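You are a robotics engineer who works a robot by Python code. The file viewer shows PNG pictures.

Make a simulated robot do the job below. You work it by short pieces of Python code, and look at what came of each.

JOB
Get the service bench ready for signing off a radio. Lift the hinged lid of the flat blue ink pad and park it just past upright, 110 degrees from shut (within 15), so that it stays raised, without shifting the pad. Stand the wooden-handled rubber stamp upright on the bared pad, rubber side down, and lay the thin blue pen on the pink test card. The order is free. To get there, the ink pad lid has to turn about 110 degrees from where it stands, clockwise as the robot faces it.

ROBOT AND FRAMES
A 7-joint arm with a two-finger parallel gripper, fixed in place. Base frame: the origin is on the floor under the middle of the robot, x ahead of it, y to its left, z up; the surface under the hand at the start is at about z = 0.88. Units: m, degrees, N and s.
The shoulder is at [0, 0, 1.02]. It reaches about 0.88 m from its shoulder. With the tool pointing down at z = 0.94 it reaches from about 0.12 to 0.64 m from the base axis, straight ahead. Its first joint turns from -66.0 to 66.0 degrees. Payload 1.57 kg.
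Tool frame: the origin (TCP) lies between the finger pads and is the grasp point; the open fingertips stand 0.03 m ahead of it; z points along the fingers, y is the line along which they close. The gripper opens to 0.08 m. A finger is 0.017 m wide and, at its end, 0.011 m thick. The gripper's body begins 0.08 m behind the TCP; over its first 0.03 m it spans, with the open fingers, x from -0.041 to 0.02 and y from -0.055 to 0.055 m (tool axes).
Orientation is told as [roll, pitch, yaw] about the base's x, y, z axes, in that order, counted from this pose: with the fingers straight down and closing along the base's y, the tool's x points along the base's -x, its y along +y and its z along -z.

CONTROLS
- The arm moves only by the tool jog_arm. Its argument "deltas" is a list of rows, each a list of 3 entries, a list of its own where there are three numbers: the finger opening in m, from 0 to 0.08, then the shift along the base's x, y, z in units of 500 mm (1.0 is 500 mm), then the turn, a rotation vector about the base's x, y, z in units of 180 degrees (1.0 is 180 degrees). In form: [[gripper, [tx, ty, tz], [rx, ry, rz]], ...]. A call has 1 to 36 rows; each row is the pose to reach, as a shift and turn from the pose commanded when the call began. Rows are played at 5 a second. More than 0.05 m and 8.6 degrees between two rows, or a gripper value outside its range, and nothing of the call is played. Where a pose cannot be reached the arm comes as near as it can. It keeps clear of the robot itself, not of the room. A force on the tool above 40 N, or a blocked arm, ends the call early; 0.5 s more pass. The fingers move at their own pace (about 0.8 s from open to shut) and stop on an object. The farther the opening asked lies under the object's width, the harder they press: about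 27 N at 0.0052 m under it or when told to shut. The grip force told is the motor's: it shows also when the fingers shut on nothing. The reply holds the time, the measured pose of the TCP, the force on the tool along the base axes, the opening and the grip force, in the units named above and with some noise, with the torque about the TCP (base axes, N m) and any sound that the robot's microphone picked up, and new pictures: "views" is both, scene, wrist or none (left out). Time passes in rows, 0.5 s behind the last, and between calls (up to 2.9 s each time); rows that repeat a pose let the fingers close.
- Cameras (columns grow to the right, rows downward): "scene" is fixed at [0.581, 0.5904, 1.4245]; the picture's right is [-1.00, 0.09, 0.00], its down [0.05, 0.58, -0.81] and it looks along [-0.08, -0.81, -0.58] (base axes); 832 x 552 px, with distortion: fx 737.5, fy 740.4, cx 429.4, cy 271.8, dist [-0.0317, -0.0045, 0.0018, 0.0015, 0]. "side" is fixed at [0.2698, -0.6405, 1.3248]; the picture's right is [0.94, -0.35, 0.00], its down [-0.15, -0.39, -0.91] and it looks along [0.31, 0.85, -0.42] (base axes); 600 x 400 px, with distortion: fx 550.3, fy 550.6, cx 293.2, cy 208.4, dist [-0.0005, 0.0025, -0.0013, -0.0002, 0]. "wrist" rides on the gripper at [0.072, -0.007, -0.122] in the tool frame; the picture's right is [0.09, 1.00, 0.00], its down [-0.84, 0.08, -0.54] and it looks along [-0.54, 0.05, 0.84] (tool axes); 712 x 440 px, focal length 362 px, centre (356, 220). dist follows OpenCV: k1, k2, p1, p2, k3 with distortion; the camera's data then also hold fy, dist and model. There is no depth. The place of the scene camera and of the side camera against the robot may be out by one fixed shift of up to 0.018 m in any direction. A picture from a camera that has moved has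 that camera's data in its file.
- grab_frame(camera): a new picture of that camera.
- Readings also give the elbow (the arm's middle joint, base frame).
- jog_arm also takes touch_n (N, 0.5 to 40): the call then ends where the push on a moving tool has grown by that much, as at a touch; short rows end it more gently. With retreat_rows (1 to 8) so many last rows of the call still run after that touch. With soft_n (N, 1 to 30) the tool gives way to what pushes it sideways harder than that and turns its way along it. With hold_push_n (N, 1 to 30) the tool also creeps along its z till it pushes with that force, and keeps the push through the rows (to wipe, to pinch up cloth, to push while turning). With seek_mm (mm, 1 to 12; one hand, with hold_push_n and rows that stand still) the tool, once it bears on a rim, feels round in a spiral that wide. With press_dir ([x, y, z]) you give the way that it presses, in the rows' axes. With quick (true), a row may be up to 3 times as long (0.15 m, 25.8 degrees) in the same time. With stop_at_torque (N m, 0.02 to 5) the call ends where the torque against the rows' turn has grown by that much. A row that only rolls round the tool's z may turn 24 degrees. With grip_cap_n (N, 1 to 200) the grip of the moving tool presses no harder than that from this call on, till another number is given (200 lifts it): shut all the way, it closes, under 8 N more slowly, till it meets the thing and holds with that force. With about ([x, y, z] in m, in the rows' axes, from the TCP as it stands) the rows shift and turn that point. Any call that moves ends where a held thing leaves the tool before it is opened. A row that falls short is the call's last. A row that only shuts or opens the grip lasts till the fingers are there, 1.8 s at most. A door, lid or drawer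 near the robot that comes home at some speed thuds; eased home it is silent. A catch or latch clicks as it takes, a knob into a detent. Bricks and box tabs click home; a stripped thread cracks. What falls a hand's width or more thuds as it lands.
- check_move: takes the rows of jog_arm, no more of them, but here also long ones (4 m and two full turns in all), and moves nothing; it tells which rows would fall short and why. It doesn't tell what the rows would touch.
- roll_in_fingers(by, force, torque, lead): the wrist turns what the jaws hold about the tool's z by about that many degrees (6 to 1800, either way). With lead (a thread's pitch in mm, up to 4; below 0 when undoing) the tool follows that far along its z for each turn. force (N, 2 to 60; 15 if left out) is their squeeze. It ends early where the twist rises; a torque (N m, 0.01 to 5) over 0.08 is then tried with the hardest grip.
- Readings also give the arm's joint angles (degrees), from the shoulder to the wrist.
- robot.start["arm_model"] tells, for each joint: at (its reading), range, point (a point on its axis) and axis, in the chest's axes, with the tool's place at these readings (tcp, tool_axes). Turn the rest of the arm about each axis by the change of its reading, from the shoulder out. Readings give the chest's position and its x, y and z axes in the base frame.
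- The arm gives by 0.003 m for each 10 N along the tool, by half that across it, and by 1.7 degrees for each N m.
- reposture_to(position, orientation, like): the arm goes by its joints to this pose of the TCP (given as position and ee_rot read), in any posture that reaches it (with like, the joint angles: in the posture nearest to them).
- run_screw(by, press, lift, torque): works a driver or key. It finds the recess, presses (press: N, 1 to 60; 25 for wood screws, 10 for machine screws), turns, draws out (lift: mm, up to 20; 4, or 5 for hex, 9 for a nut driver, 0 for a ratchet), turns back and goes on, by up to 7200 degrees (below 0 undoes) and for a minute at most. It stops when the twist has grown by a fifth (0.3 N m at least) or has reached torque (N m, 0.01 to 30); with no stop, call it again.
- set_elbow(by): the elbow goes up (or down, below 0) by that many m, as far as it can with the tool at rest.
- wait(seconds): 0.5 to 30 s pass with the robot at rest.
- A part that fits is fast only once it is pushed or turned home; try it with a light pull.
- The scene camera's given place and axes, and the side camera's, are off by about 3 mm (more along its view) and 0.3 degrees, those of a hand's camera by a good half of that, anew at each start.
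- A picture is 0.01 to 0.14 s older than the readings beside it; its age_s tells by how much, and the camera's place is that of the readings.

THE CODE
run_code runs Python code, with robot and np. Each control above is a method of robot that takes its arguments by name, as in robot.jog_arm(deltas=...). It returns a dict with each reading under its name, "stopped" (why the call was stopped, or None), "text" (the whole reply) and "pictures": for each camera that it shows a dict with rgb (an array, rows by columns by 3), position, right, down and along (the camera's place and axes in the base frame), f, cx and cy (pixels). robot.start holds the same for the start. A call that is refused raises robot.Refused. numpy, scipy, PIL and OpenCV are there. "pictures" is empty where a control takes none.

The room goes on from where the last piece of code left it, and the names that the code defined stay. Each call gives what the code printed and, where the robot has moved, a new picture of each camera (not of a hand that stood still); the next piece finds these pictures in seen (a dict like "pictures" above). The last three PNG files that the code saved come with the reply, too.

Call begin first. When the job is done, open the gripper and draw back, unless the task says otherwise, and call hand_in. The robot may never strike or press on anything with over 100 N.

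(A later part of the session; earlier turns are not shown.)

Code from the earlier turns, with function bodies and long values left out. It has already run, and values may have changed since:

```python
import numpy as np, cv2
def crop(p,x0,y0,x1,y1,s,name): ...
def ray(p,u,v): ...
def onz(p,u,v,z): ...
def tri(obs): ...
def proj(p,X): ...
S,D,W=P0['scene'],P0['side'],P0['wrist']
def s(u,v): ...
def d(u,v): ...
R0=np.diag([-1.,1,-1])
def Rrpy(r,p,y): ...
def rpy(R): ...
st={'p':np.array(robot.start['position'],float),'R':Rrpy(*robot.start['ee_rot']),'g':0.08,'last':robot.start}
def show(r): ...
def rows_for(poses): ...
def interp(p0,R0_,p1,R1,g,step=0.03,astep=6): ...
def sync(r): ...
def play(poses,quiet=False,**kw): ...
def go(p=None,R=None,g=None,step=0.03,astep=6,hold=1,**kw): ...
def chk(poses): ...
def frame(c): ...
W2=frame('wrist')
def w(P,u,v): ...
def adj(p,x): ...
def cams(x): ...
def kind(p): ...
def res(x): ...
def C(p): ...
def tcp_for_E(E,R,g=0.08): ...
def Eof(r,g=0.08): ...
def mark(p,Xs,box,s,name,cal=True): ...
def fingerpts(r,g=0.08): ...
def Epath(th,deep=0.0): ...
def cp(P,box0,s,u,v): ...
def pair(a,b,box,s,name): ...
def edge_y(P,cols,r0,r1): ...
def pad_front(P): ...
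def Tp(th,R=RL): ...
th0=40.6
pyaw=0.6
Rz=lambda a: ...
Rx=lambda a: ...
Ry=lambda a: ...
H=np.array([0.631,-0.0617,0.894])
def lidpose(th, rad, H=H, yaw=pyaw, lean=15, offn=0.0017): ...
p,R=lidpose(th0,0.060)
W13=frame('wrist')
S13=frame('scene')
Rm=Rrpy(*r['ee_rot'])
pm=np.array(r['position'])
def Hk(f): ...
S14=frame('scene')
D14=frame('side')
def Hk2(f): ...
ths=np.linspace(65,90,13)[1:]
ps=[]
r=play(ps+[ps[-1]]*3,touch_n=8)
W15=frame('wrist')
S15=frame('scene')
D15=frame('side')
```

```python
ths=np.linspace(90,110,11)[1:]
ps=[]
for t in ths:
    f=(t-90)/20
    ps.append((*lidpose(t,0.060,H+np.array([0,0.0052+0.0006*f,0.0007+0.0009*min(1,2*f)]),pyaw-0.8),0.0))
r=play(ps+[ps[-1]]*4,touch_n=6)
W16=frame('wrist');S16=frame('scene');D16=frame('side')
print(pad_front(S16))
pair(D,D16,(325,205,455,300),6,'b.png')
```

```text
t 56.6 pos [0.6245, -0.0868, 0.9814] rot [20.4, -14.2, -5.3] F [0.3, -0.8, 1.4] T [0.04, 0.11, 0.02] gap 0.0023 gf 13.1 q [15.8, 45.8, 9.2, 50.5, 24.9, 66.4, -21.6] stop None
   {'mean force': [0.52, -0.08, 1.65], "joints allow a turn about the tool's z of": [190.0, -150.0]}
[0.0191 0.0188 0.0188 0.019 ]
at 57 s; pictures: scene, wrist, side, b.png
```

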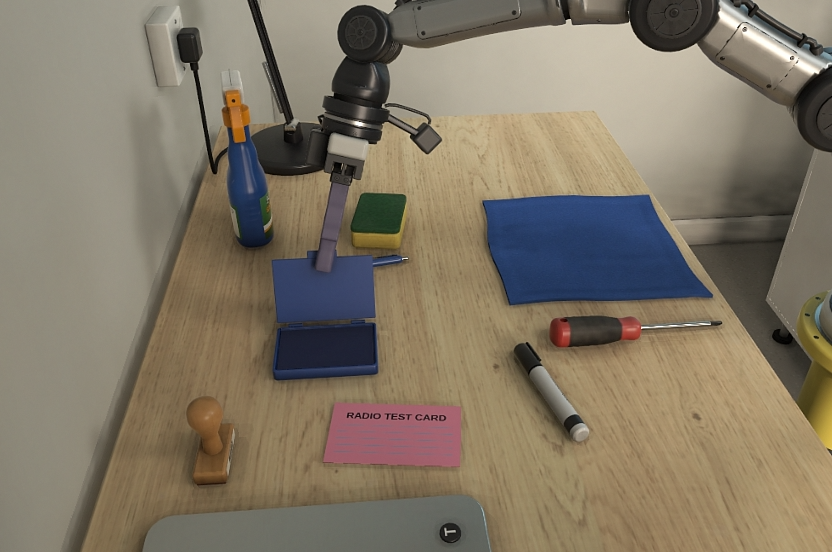

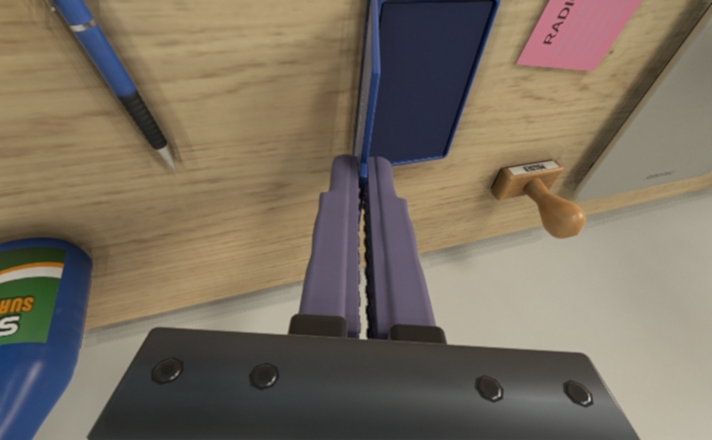

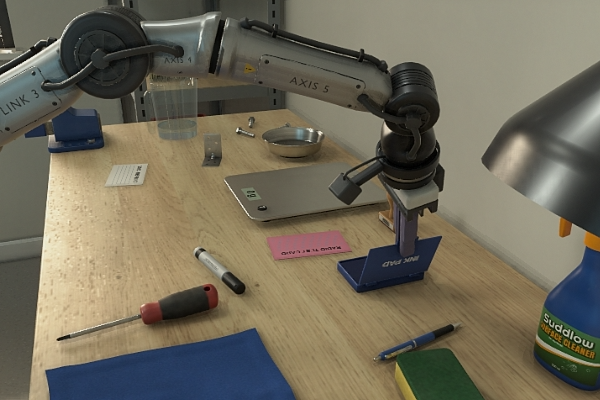

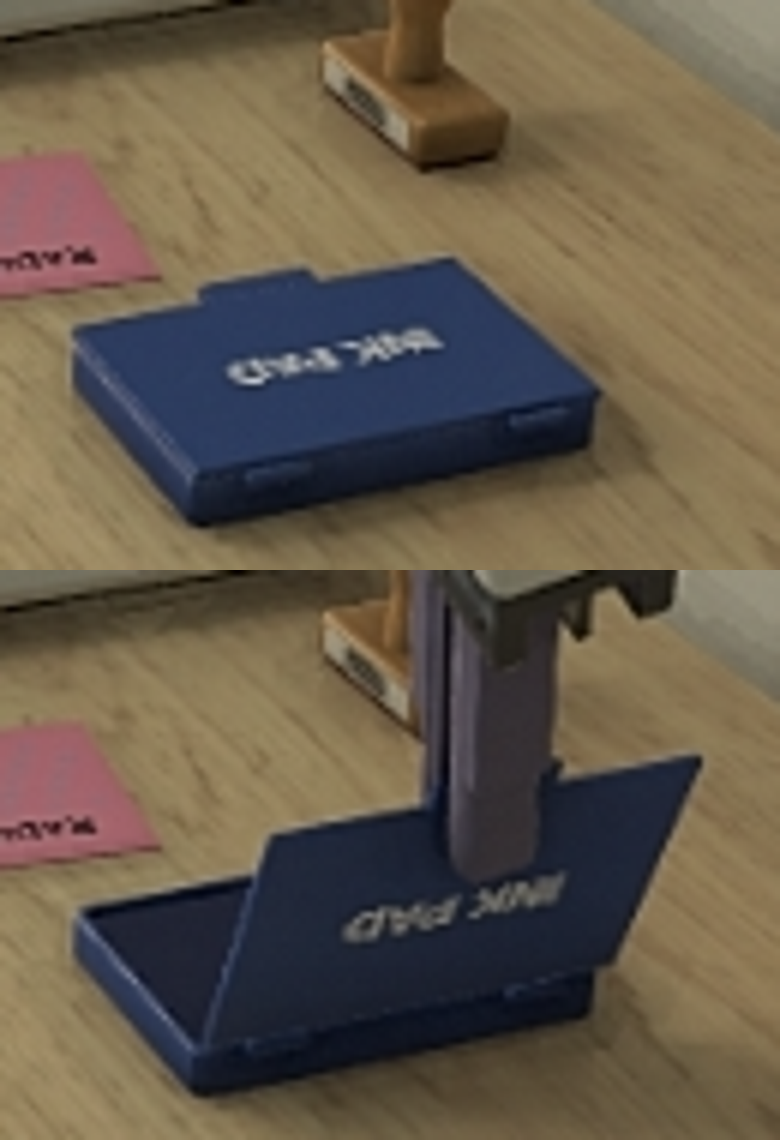

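```python
r=go(g=0.012,hold=3)
r=go(g=0.03,hold=2)
Hf=H+np.array([0,0.0058,0.0016])
p,R=lidpose(110,0.115,Hf,pyaw-0.8)
r=go(p,R,0.03,step=0.008,hold=2)
r=go([0.56,-0.03,1.04],Rrpy(0,0,0),0.08,step=0.02,hold=3)
W17=frame('wrist');S17=frame('scene');D17=frame('side')
print(pad_front(S17))
mark(S17,[],(180,230,420,500),4,'a.png')
mark(D17,[],(320,170,470,305),7,'b.png')
```

```text
t 57.8 pos [0.6237, -0.0874, 0.9789] rot [20.3, -14.3, -5.2] F [-0.5, -0.1, 0.4] T [0.0, 0.04, -0.01] gap 0.0117 gf 0.1 q [15.8, 45.8, 9.3, 50.6, 24.9, 66.3, -21.7] stop None
   {'mean force': [0.13, 0.01, 0.44], "joints allow a turn about the tool's z of": [190.0, -150.0]}
t 58.8 pos [0.6237, -0.0873, 0.979] rot [20.3, -14.3, -5.2] F [-0.1, 0.0, 0.6] T [-0.01, 0.04, -0.02] gap 0.0293 gf 0.0 q [15.8, 45.8, 9.3, 50.6, 24.9, 66.2, -21.7] stop None
   {'mean force': [0.1, 0.08, -0.11], "joints allow a turn about the tool's z of": [190.0, -150.0]}
t 60.7 pos [0.6234, -0.1065, 1.0314] rot [20.3, -14.3, -5.2] F [0.2, 0.4, 0.0] T [0.03, 0.01, -0.03] gap 0.0293 gf 0.1 q [17.6, 48.0, 4.2, 43.8, 23.8, 75.7, -19.2] stop None
   {'mean force': [-0.04, 0.05, 0.41], "joints allow a turn about the tool's z of": [190.0, -150.0]}
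t 62.4 pos [0.5604, -0.0292, 1.0418] rot [0.1, -0.1, 0.0] F [-0.3, -0.6, 0.8] T [-0.03, 0.02, -0.01] gap 0.0799 gf 0.1 q [3.0, 39.6, 5.5, 52.5, 0.0, 82.3, -3.0] stop None
   {'mean force': [-0.58, 0.46, 0.28], "joints allow a turn about the tool's z of": [170.0, -170.0]}
[0.0193 0.0189 0.0191 0.0191]
at 62 s; pictures: scene, wrist, side, a.png, b.png
```

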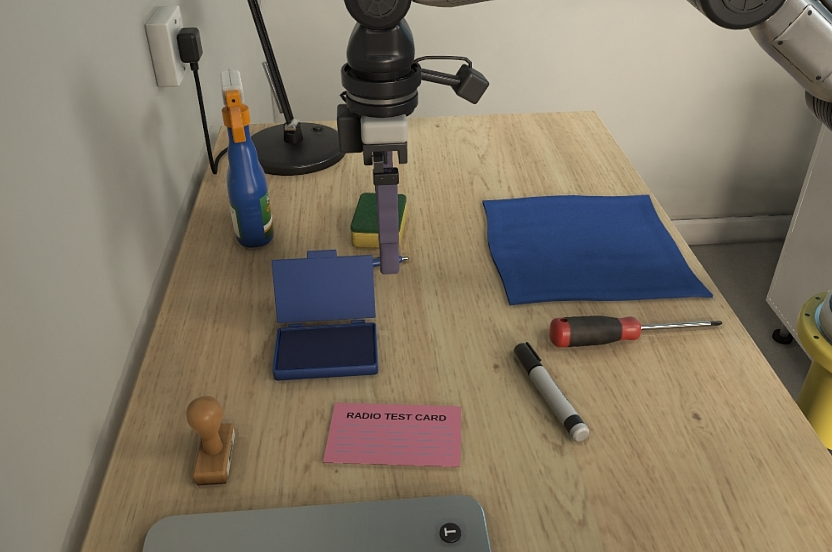

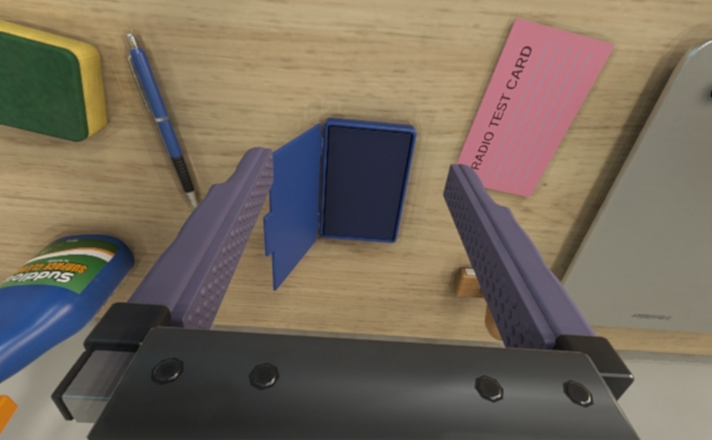

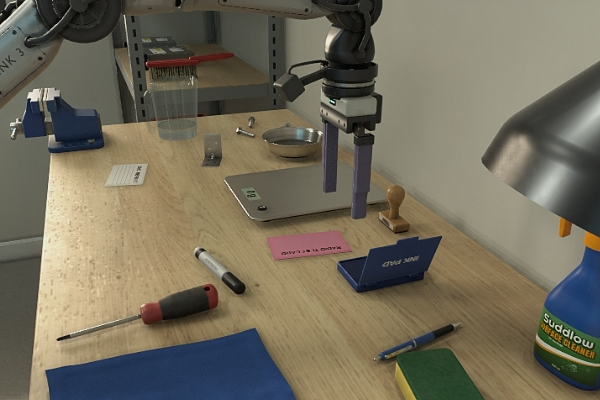

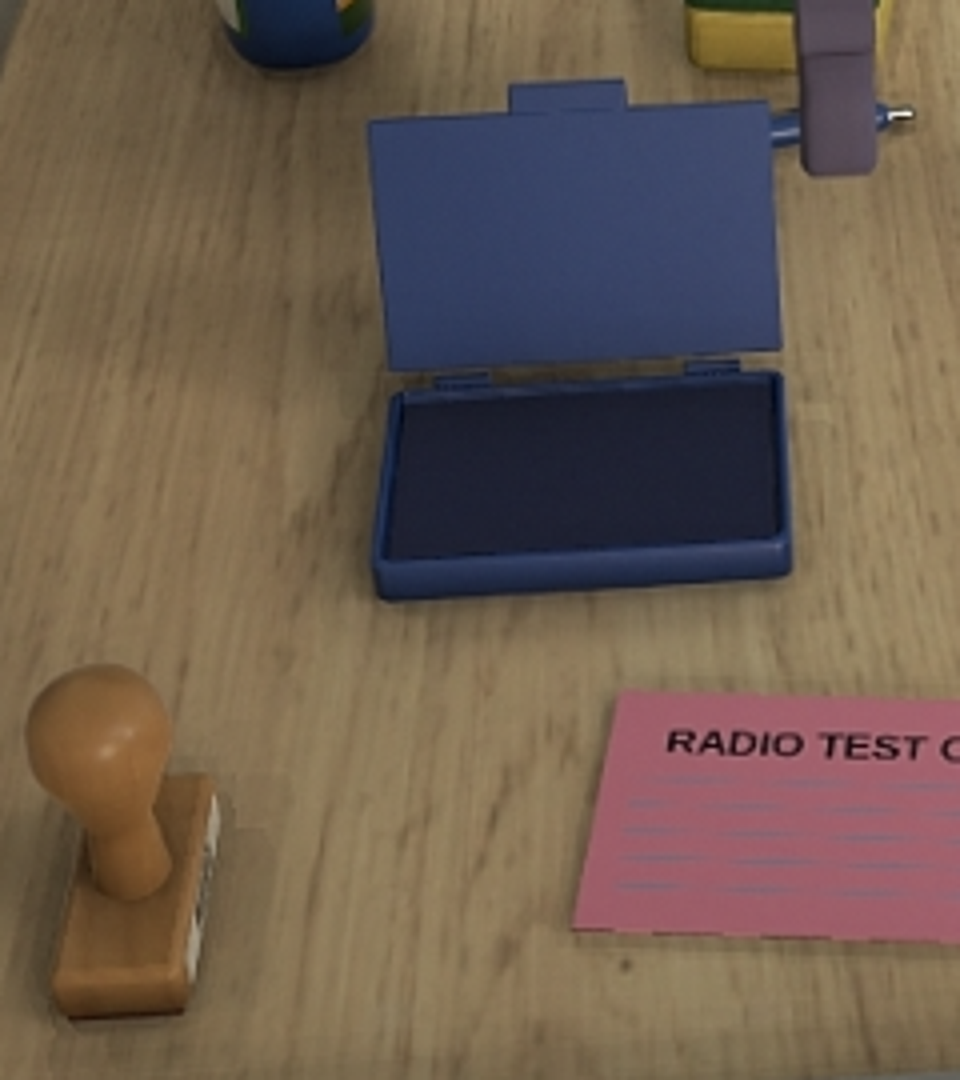

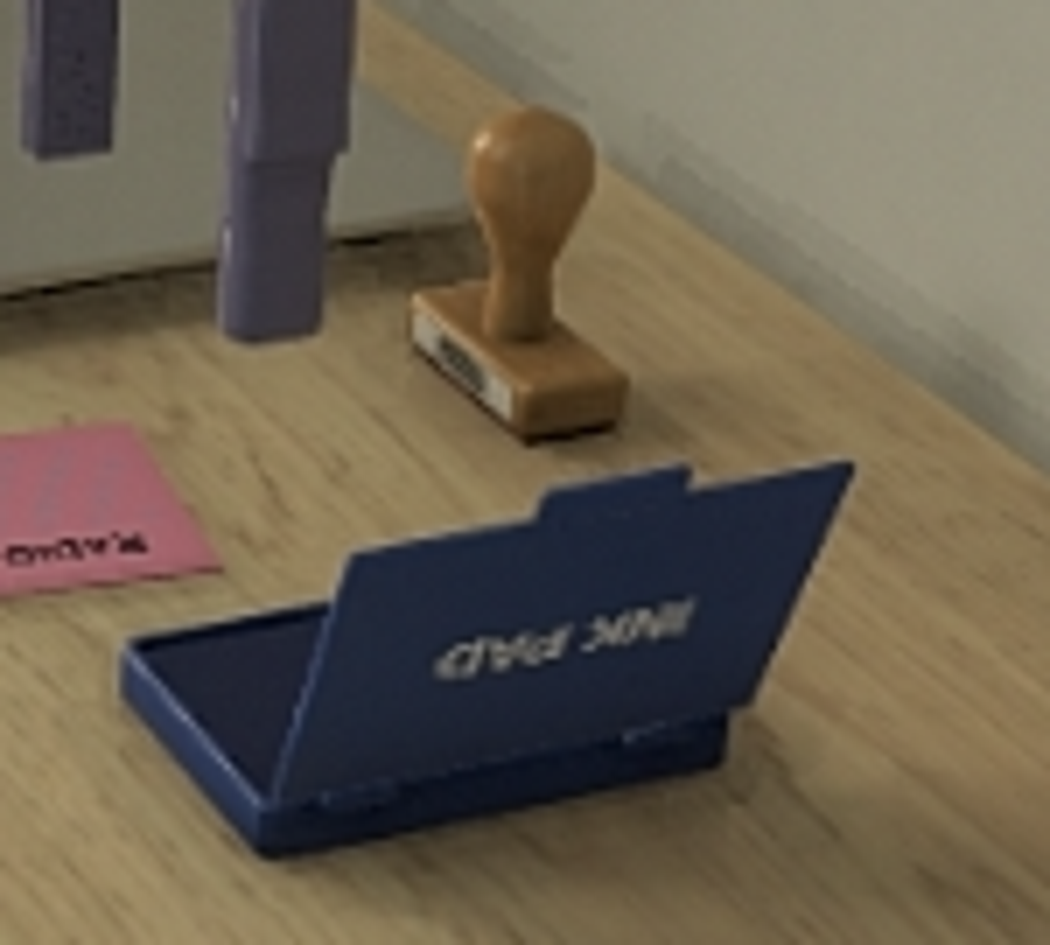

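```python
s17=lambda u,v:cp(S17,(180,230),4,u,v); d17=lambda u,v:cp(D17,(320,170),7,u,v)
L={'top far':[s17(368,122),d17(855,462)],'top near':[s17(769,100),d17(353,555)],'bot far':[s17(388,370),d17(752,706)],'bot near':[s17(782,350),d17(274,803)]}
LX={k:tri(v) for k,v in L.items()}
for k in LX: print(k,*LX[k])
for sd in('far','near'):
    v=LX['top '+sd][0]-LX['bot '+sd][0];print(np.degrees(np.arctan2(v[2],v[1])))
def c(P,u,v): return (C(P),u,v)
print('knob',*tri([s17(98,733),d17(532,166),c(W15,590,281),c(W16,563,218)]))
print('block -x+y top',*tri([s17(187,978),d17(412,297)]))
print('block -x-y top',*tri([s17(216,775),d17(520,392)]))
print('block +x-y top',onz(*d17(630,374),0.897),'+x+y',onz(*s17(53,980),0.897))
print('rubber',onz(*s17(68,1020),0.8805),onz(*s17(182,1016),0.8805),onz(*d17(526,446),0.8805),onz(*d17(617,430),0.8805))
print('ink',[onz(*s17(*uv),0.892) for uv in((403,406),(772,386),(776,537),(387,560))])
print([onz(*c(W17,*uv),0.892) for uv in((329,126),(410,134),(393,239),(325,234))])
print('pen',*tri([c(W17,131,34),(C(W2),71.3,50.8),s17(915,114)]))
mark(W15,[],(490,170,650,320),6,'a.png')
```

```text
top far [ 0.686  -0.0798  0.9651] [0.0005 0.0005]
top near [ 0.5771 -0.0799  0.9654] [0.0002 0.0002]
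bot far [ 0.6862 -0.057   0.8972] [0. 0.]
bot near [ 0.5768 -0.0563  0.8972] [0. 0.]
108.56090068619851
109.0955297842607
knob [0.7313 0.1191 0.94  ] [0.0001 0.0009 0.0007 0.0004]
block -x+y top [0.7165 0.1491 0.894 ] [0.0014 0.0014]
block -x-y top [0.7157 0.0905 0.8953] [0. 0.]
block +x-y top [0.744 0.087 0.897] +x+y [0.7437 0.1506 0.897 ]
rubber [0.7438 0.1481 0.8805] [0.7184 0.1491 0.8805] [0.7184 0.0897 0.8805] [0.7437 0.0896 0.8805]
ink [array([ 0.682 , -0.0474,  0.892 ]), array([ 0.5801, -0.0471,  0.892 ]), array([0.5808, 0.0151, 0.892 ]), array([0.6816, 0.0151, 0.892 ])]
[array([ 0.5803, -0.049 ,  0.892 ]), array([0.581 , 0.0139, 0.892 ]), array([0.6821, 0.0155, 0.892 ]), array([ 0.682 , -0.0477,  0.892 ])]
pen [ 0.5301 -0.1893  0.8846] [0.0005 0.0007 0.0004]
at 62 s; pictures: a.png
```

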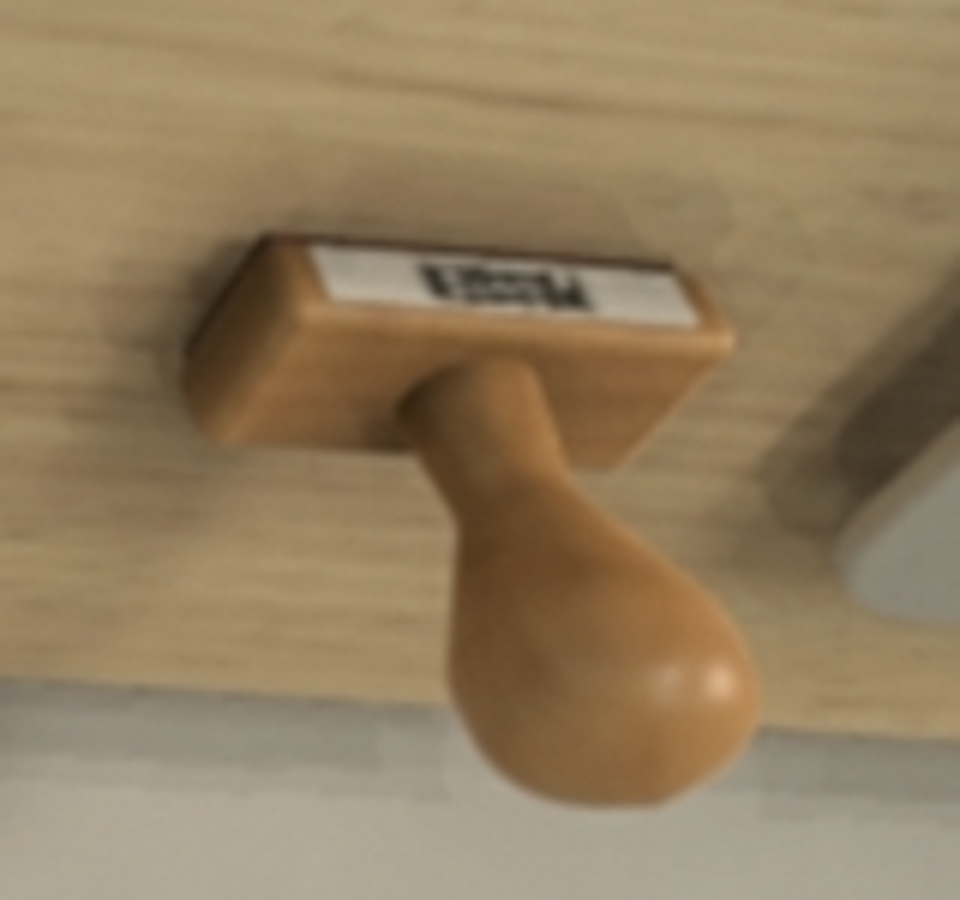

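```python
K=np.array([0.7312,0.1192,0.9405])
RP=Rz(25)@Ry(-35)@R0; RQ=Rz(-90)@RP
def tcpK(K,R,back=0.0): return np.array(K)-(0.012+back)*R[:,2]
K2=np.array([0.631,-0.0155,0.953])
chk([(tcpK(K,RP,0.07),RP,0.06),(tcpK(K,RP),RP,0.06),(tcpK(K+[0,0,0.04],RP),RP,0.06),(tcpK([0.66,0.06,0.99],Rz(-45)@RP),Rz(-45)@RP,0.06),(tcpK([0.631,0.03,0.99],RQ),RQ,0.06),(tcpK(K2,RQ),RQ,0.06),(tcpK(K2,RQ,0.07),RQ,0.06)])
go([0.60,0.07,1.04],Rz(15)@Ry(-20)@R0,0.06,step=0.02)
r=go(tcpK(K,RP,0.055),RP,0.06,step=0.015,hold=3)
W18=frame('wrist')
mark(W18,[K,[0.7312,0.1192,0.897]],(230,60,490,320),4,'a.png')
```

```text
every row is in reach
t 64.3 pos [0.6004, 0.0711, 1.0418] rot [0.1, -20.0, 14.8] F [0.8, -0.7, 0.1] T [0.0, 0.01, 0.01] gap 0.0623 gf 0.1 q [-5.6, 31.2, 11.6, 61.7, 4.0, 55.9, -11.0] stop None
   {"joints allow a turn about the tool's z of": [180.0, -160.0]}
t 66.6 pos [0.6973, 0.1036, 0.9975] rot [-0.1, -35.0, 25.0] F [-0.2, -0.3, -0.1] T [-0.03, 0.02, 0.0] gap 0.0604 gf 0.2 q [-4.9, 44.0, 12.2, 50.3, 17.2, 41.5, -29.7] stop None
   {'mean force': [0.73, -0.11, 0.11], "joints allow a turn about the tool's z of": [200.0, -140.0]}
at 67 s; pictures: scene, wrist, side, a.png
```

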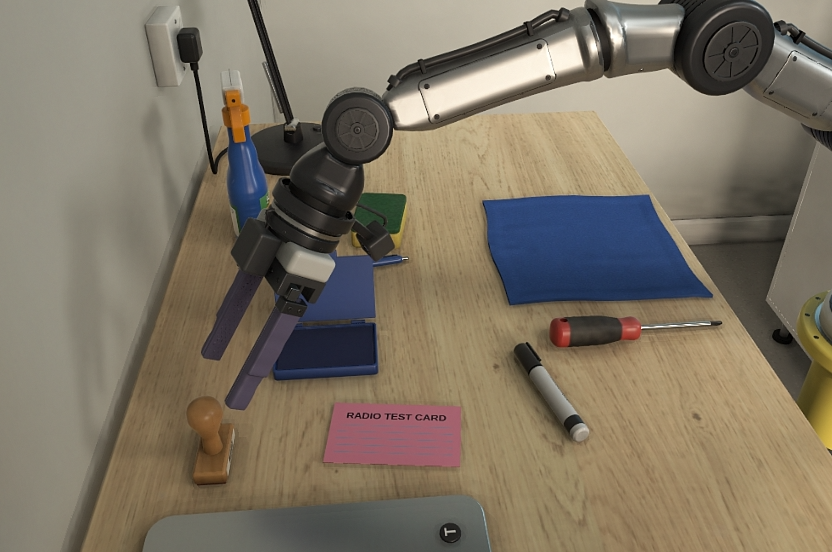

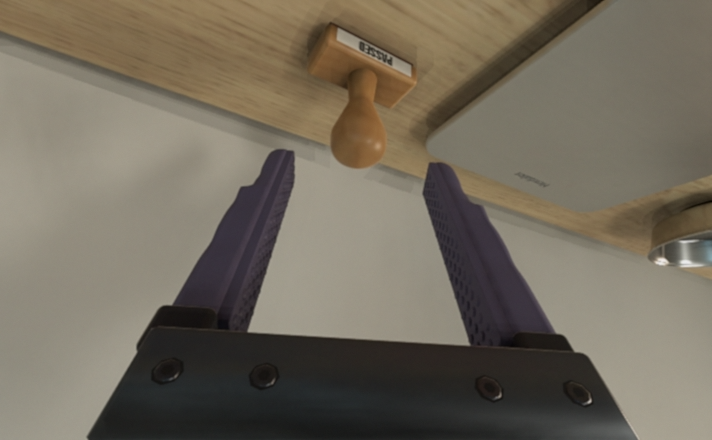

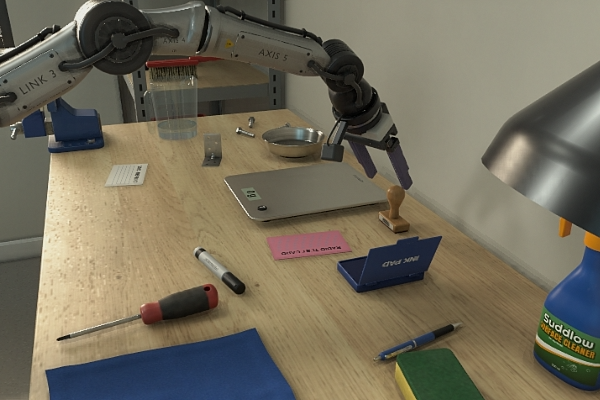

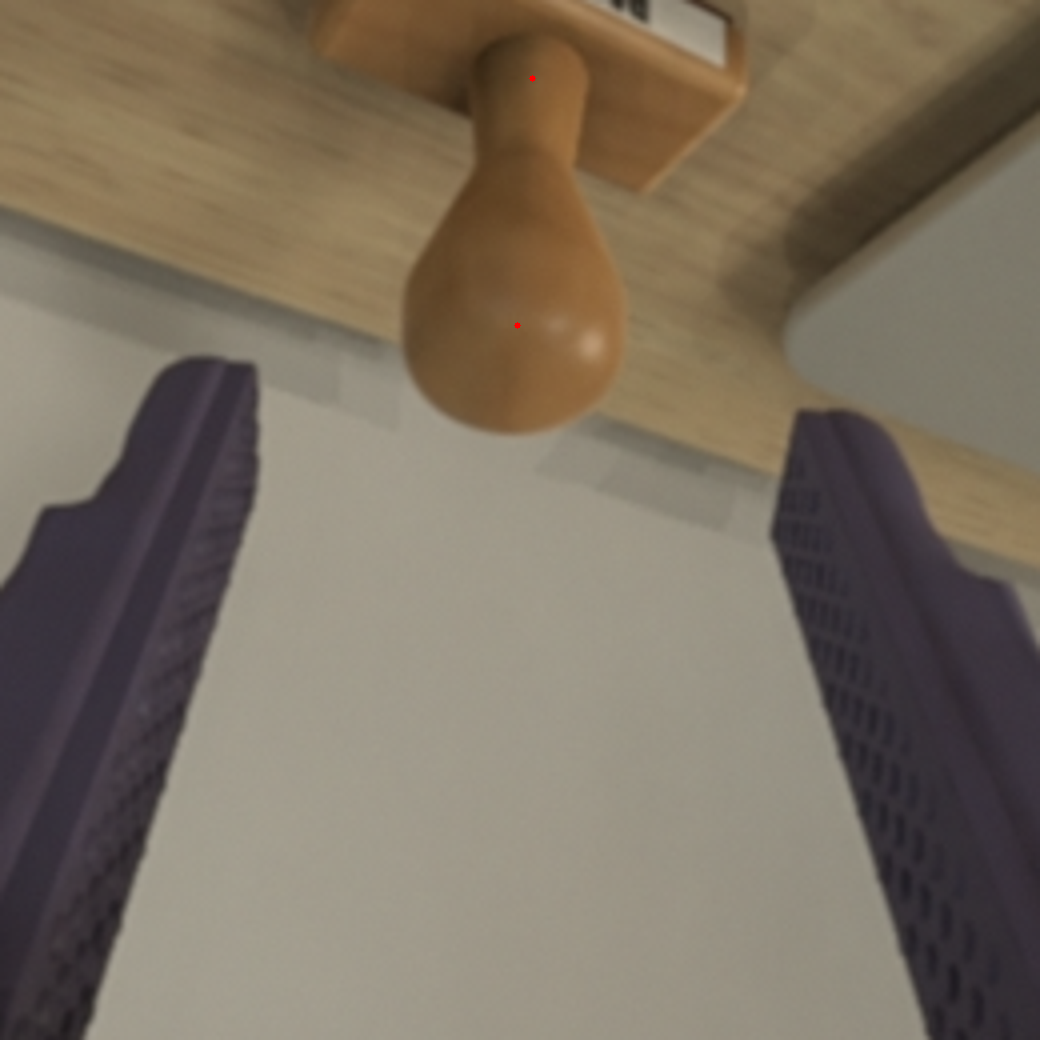

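```python
r=go(tcpK(K+[0,-0.0003,-0.0005],RP),RP,0.06,step=0.006,hold=3,touch_n=3)
print(st['p'])
r=go(g=0.044,hold=3)
W19=frame('wrist');S19=frame('scene');D19=frame('side')
mark(W19,[K],(250,80,470,300),4,'a.png')
mark(S19,[K],(160,340,300,500),6,'b.png')
```

```text
t 69.6 pos [0.7253, 0.1181, 0.9518] rot [-0.1, -35.0, 25.0] F [0.9, -0.6, 0.1] T [-0.03, -0.02, -0.02] gap 0.0604 gf 0.1 q [-5.9, 53.6, 10.1, 42.6, 16.3, 41.4, -28.2] stop None
   {'mean force': [-0.36, -0.11, -0.01], "joints allow a turn about the tool's z of": [200.0, -140.0]}
[0.725  0.116  0.9498]
t 71.9 pos [0.7253, 0.1181, 0.9518] rot [-0.1, -35.0, 25.0] F [-0.8, -0.5, 0.1] T [0.02, 0.02, -0.01] gap 0.0454 gf 0.1 q [-5.9, 53.6, 10.1, 42.6, 16.3, 41.4, -28.2] stop None
   {'mean force': [0.0, 0.02, 0.08], "joints allow a turn about the tool's z of": [200.0, -140.0]}
at 72 s; pictures: scene, wrist, side, a.png, b.png
```

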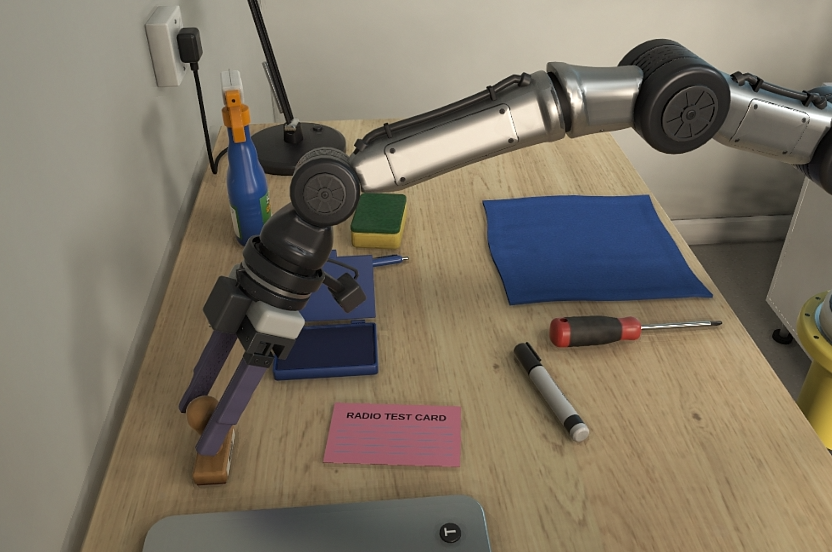

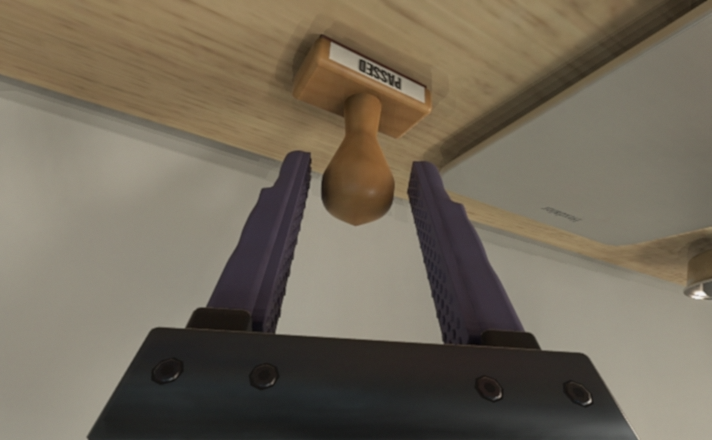

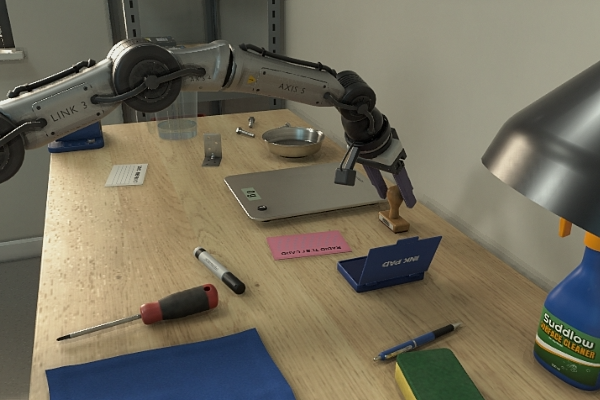

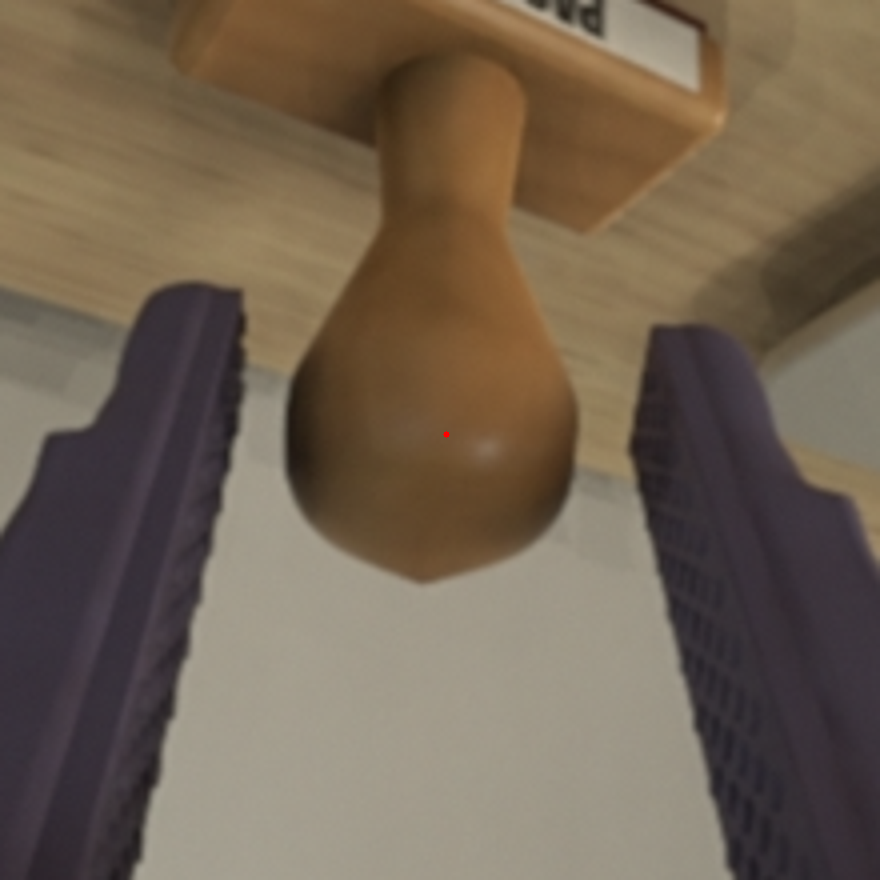

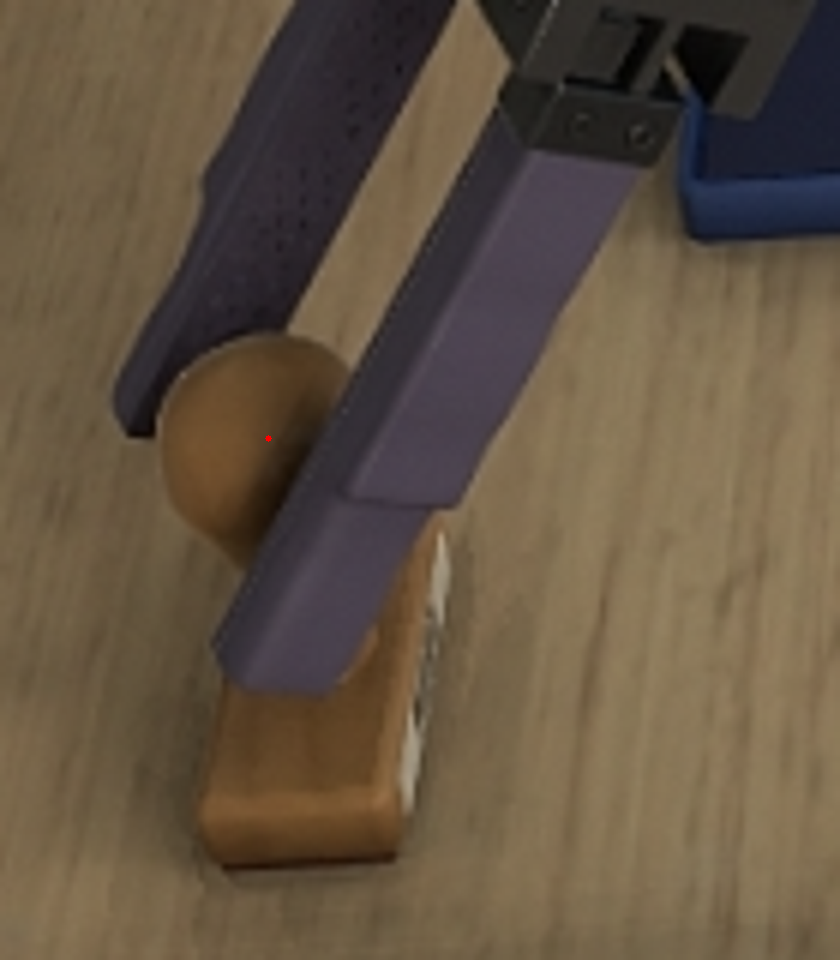

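```python
r=go(st['p']+[0,-0.0008,-0.002],hold=2)
r=go(g=0.0,hold=7,grip_cap_n=15)
pg=np.array(r['position']);Rg=Rrpy(*r['ee_rot'])
Kt=Rg.T@(K-pg);print('knob in tool',Kt)
W20=frame('wrist')
r=go(st['p']+[0,0,0.045],step=0.008,hold=3)
W21=frame('wrist')
pair(W20,W21,(250,10,470,240),2.5,'a.png')
```

```text
t 72.9 pos [0.7257, 0.1154, 0.9497] rot [-0.1, -35.0, 25.0] F [-0.8, 0.6, -0.6] T [0.03, -0.03, -0.03] gap 0.0446 gf 0.0 q [-5.8, 53.5, 10.3, 42.7, 16.5, 41.1, -28.4] stop None
   {'mean force': [-0.2, 0.0, 0.51], "joints allow a turn about the tool's z of": [200.0, -140.0]}
t 75.3 pos [0.7257, 0.1154, 0.9497] rot [-0.1, -35.0, 25.0] F [-0.5, -1.5, -0.1] T [-0.03, -0.01, -0.01] gap 0.0303 gf 13.1 q [-5.8, 53.5, 10.3, 42.7, 16.5, 41.1, -28.4] stop None
   {'mean force': [-0.19, 0.02, -0.25], "joints allow a turn about the tool's z of": [200.0, -140.0]}
knob in tool [-0.0001  0.0011  0.0113]
t 77.2 pos [0.7248, 0.1154, 0.9955] rot [-0.1, -34.9, 25.0] F [0.1, 0.2, 0.1] T [-0.03, -0.01, 0.01] gap 0.0303 gf 13.1 q [-5.9, 53.2, 6.9, 39.9, 14.7, 47.4, -25.9] stop None
   {'mean force': [-0.21, -0.07, -0.13], "joints allow a turn about the tool's z of": [190.0, -140.0]}
at 77 s; pictures: scene, wrist, side, a.png
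```

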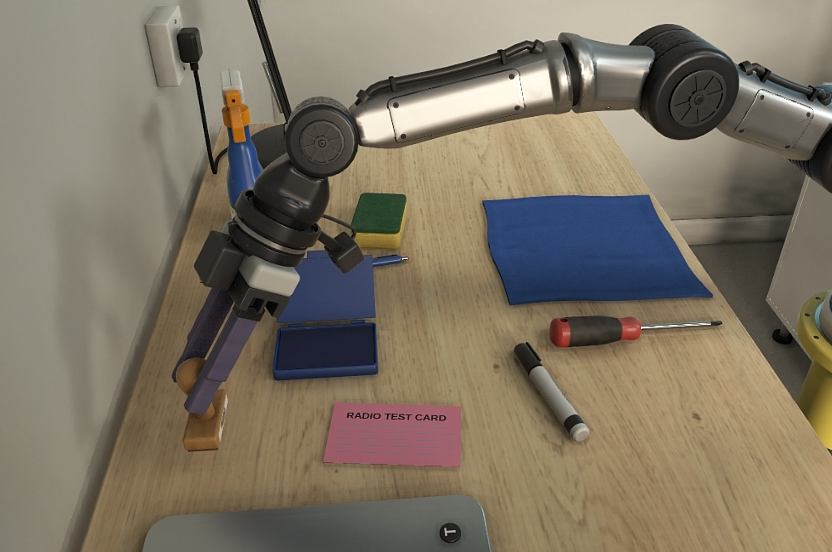

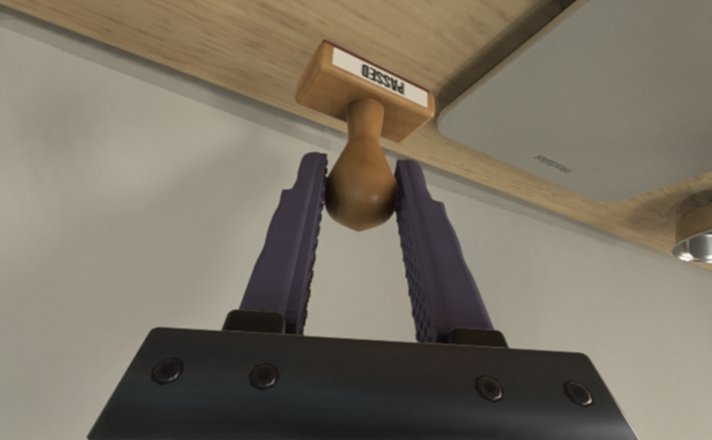

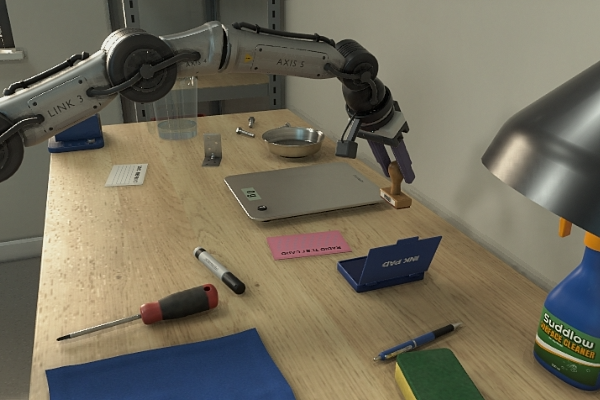

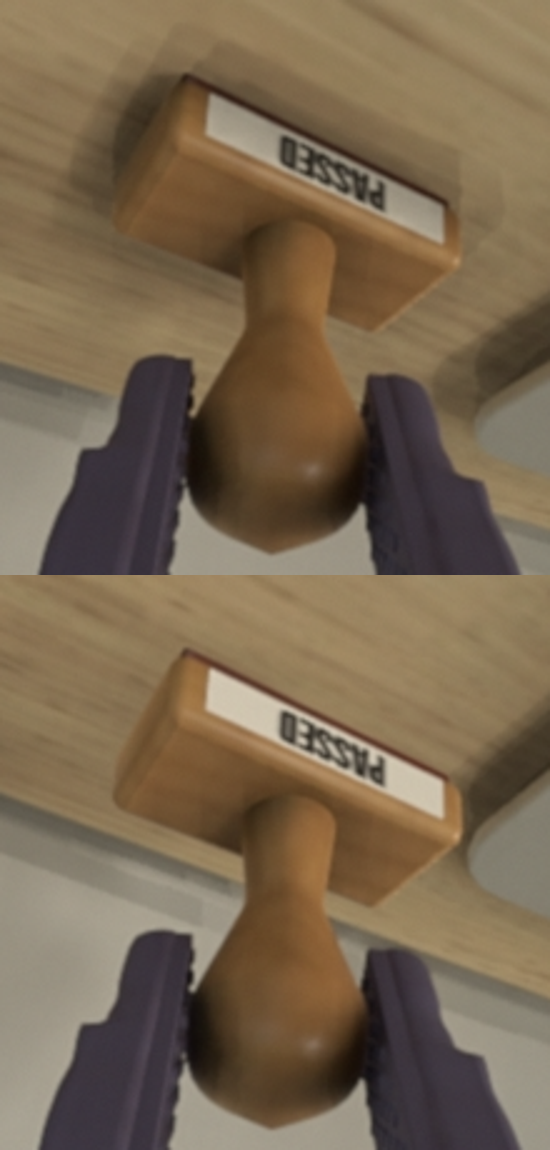

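```python
Kt=np.array([0,0,0.0113])
def tK(K,R): return np.array(K)-R@Kt
Kn=st['p']+RP@Kt
Kend=np.array([0.631,0.04,0.985])
ps=[]
N=24
for i in range(1,N+1):
    f=i/N;R=Rz(-90*f)@RP
    fx=min(1,f*1.6)
    Kk=np.array([Kn[0]+(Kend[0]-Kn[0])*fx,Kn[1]+(Kend[1]-Kn[1])*f,Kn[2]+(Kend[2]-Kn[2])*f])
    ps.append((tK(Kk,R),R,0.0))
cm=chk(ps)
assert 'every row' in cm['text']
r=play(ps+[ps[-1]])
r=go(tK([0.631,-0.0155,0.975],RQ),RQ,step=0.01,hold=3)
W22=frame('wrist');S22=frame('scene');D22=frame('side')
pair(W21,W22,(200,0,520,240),2.5,'a.png')
mark(S22,[],(240,230,420,400),6,'b.png')
```

```text
every row is in reach
t 82.5 pos [0.6283, 0.046, 0.9961] rot [0.0, -34.9, -64.9] F [-0.2, 0.2, 0.3] T [0.0, 0.01, 0.0] gap 0.0303 gf 12.9 q [-15.6, 46.5, 13.1, 43.8, -36.1, 73.7, 90.2] stop None
   {"joints allow a turn about the tool's z of": [80.0, -260.0]}
t 84.4 pos [0.6292, -0.0096, 0.9855] rot [-0.1, -35.0, -64.7] F [0.7, 0.0, -0.8] T [-0.01, 0.01, 0.01] gap 0.0303 gf 12.9 q [-10.4, 42.9, 16.1, 48.3, -36.9, 67.5, 88.3] stop None
   {'mean force': [-0.22, 0.16, -0.79], "joints allow a turn about the tool's z of": [80.0, -260.0]}
at 84 s; pictures: scene, wrist, side, a.png, b.png
```

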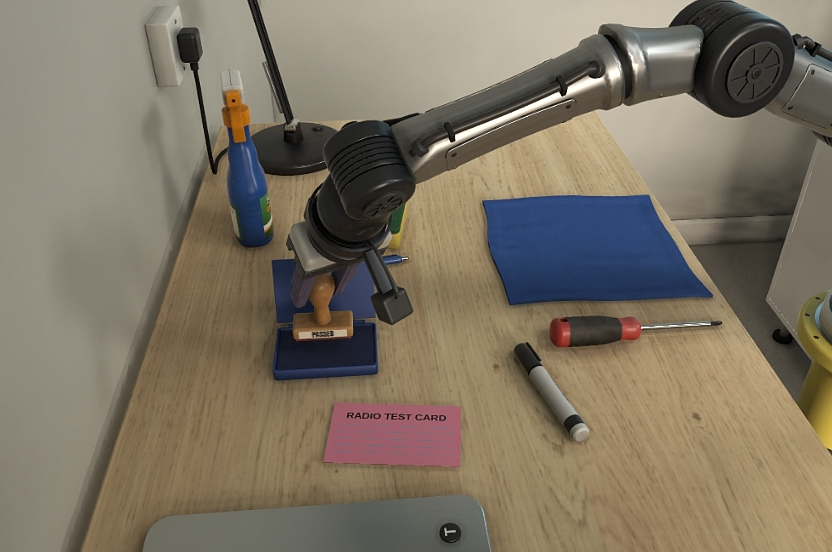

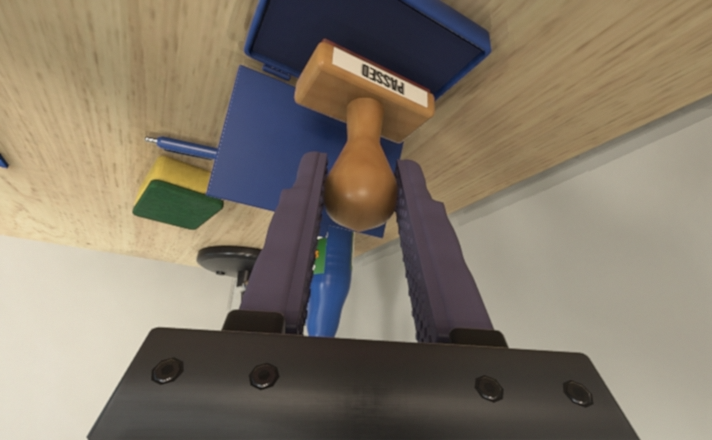

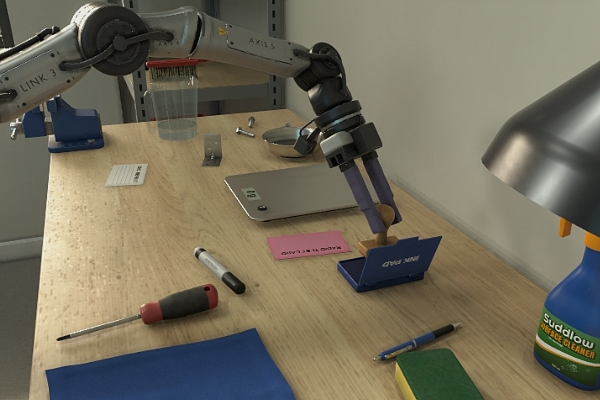

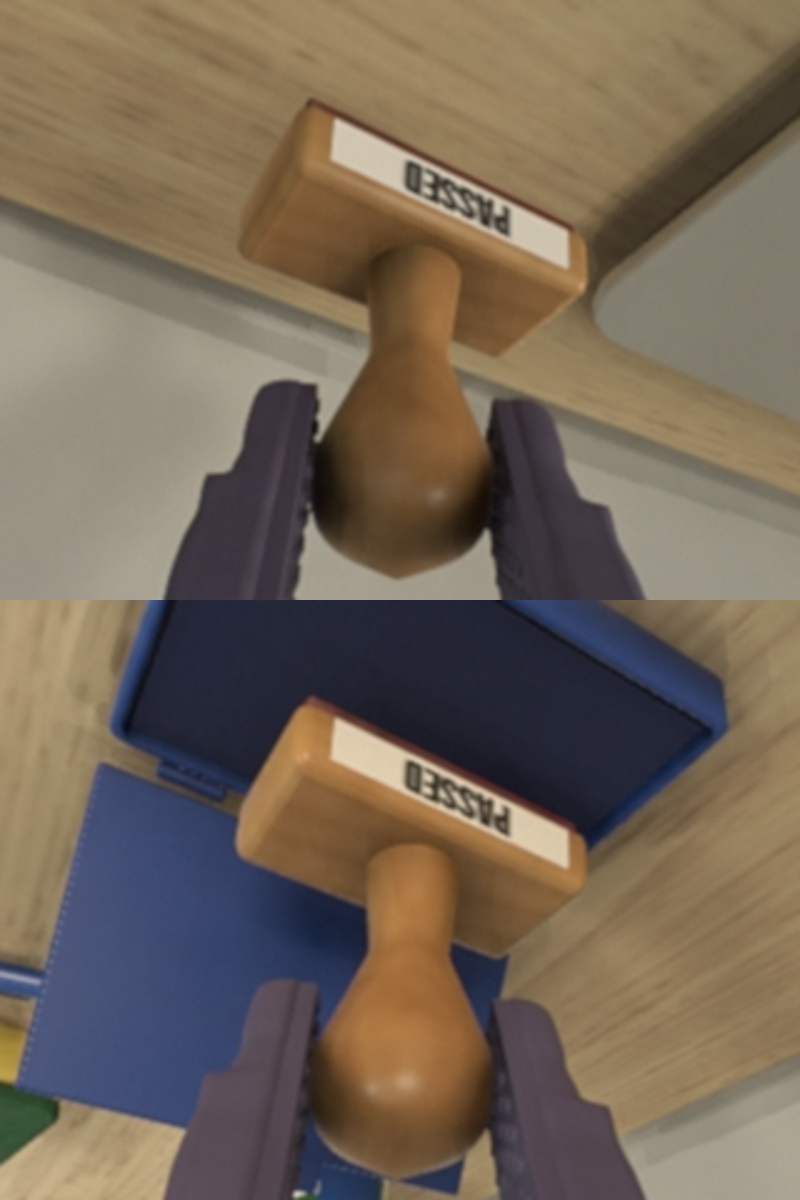

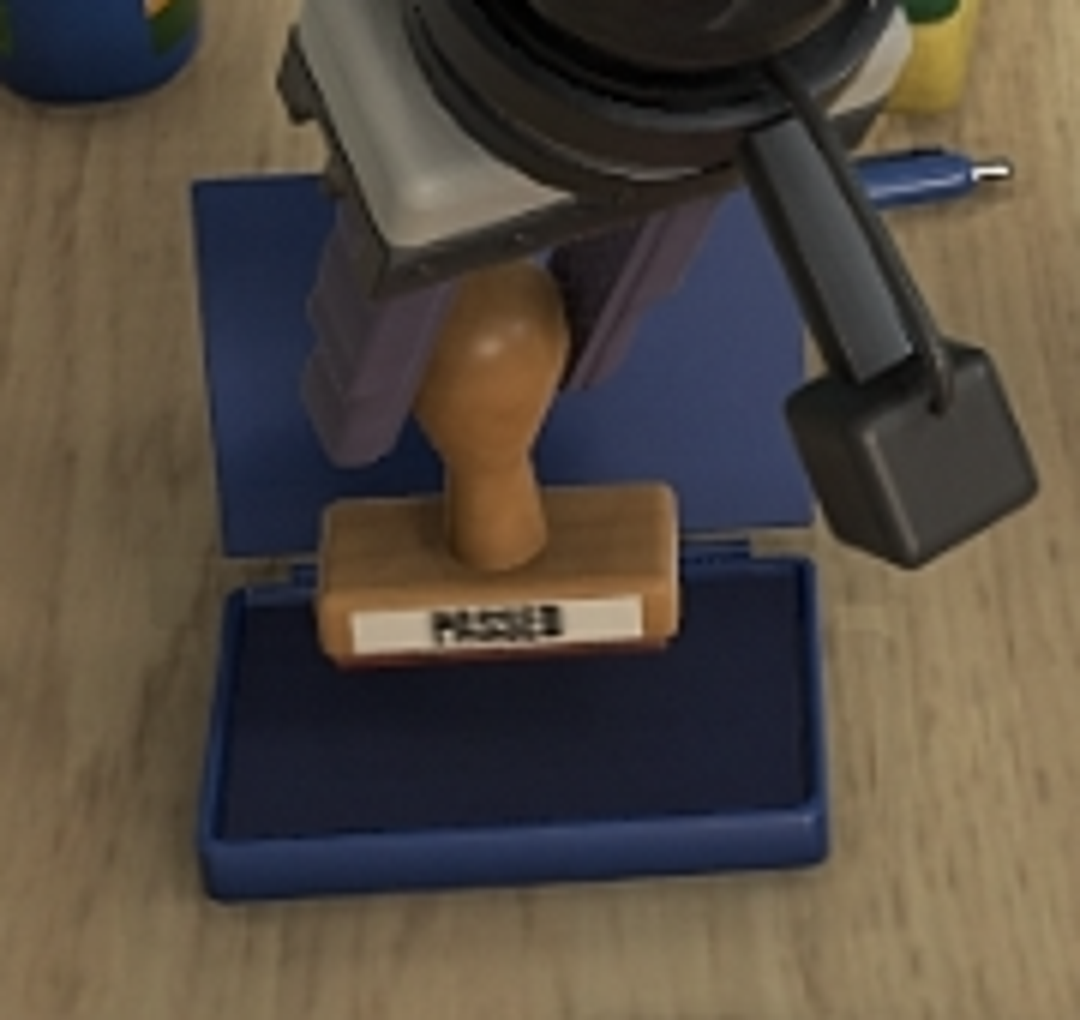

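```python
r=go(tK([0.6305,-0.0155,0.960],RQ),RQ,step=0.004,hold=1,touch_n=2.5,quiet=True)
if not r['stopped']:
    r=go(tK([0.6305,-0.0155,0.945],RQ),RQ,step=0.001,hold=0,touch_n=2.0,quiet=True)
r=robot.wait(seconds=1);show(r)
print('knob',np.array(r['position'])+Rrpy(*r['ee_rot'])@Kt)
W23=frame('wrist');S23=frame('scene')
mark(S23,[],(240,230,420,400),6,'b.png')
print(pad_front(S23))
```

```text
!! stopped/short stopped in row 12: the force on the tool changed by as much as was asked; the commanded pose now lies on the row's line, as far along as the tool got err 0.007245298087229701
clock: 88.6
position: [0.6279, -0.0097, 0.9615]
ee_rot: [-0.1, -35.0, -64.7]
wrist_force: [0.5, 0.4, 0.9]
ft_torque: [-0.04, 0.01, -0.01]
finger_gap: 0.0303
grip_force: 12.7
joint angles: [-10.4, 43.1, 18.0, 49.6, -37.8, 64.8, 90.5]
elbow: [0.296, 0.0545, 1.2189]
joints allow a turn about the tool's z of: [80.0, -260.0]
chest position: [-0.0003, 0.0003, 1.0202]
chest axes: [[1.0, 0.0, 0.0], [0.0, 1.0, 0.0], [0.0, 0.0, 1.0]]
stopped in row 12: the force on the tool changed by as much as was asked; the commanded pose now lies on the row's line, as far along as the tool got
t 89.6 pos [0.6279, -0.0098, 0.9615] rot [-0.1, -35.0, -64.7] F [1.0, -0.8, 0.0] T [-0.06, -0.03, -0.01] gap 0.0303 gf 12.6 q [-10.4, 43.2, 18.0, 49.6, -37.8, 64.8, 90.5] stop None
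   {'mean force': [0.0, 0.21, 0.34]}
knob [ 0.6307 -0.0157  0.9522]
[0.0194 0.019  0.019  0.019 ]
at 90 s; pictures: scene, wrist, side, b.png
```

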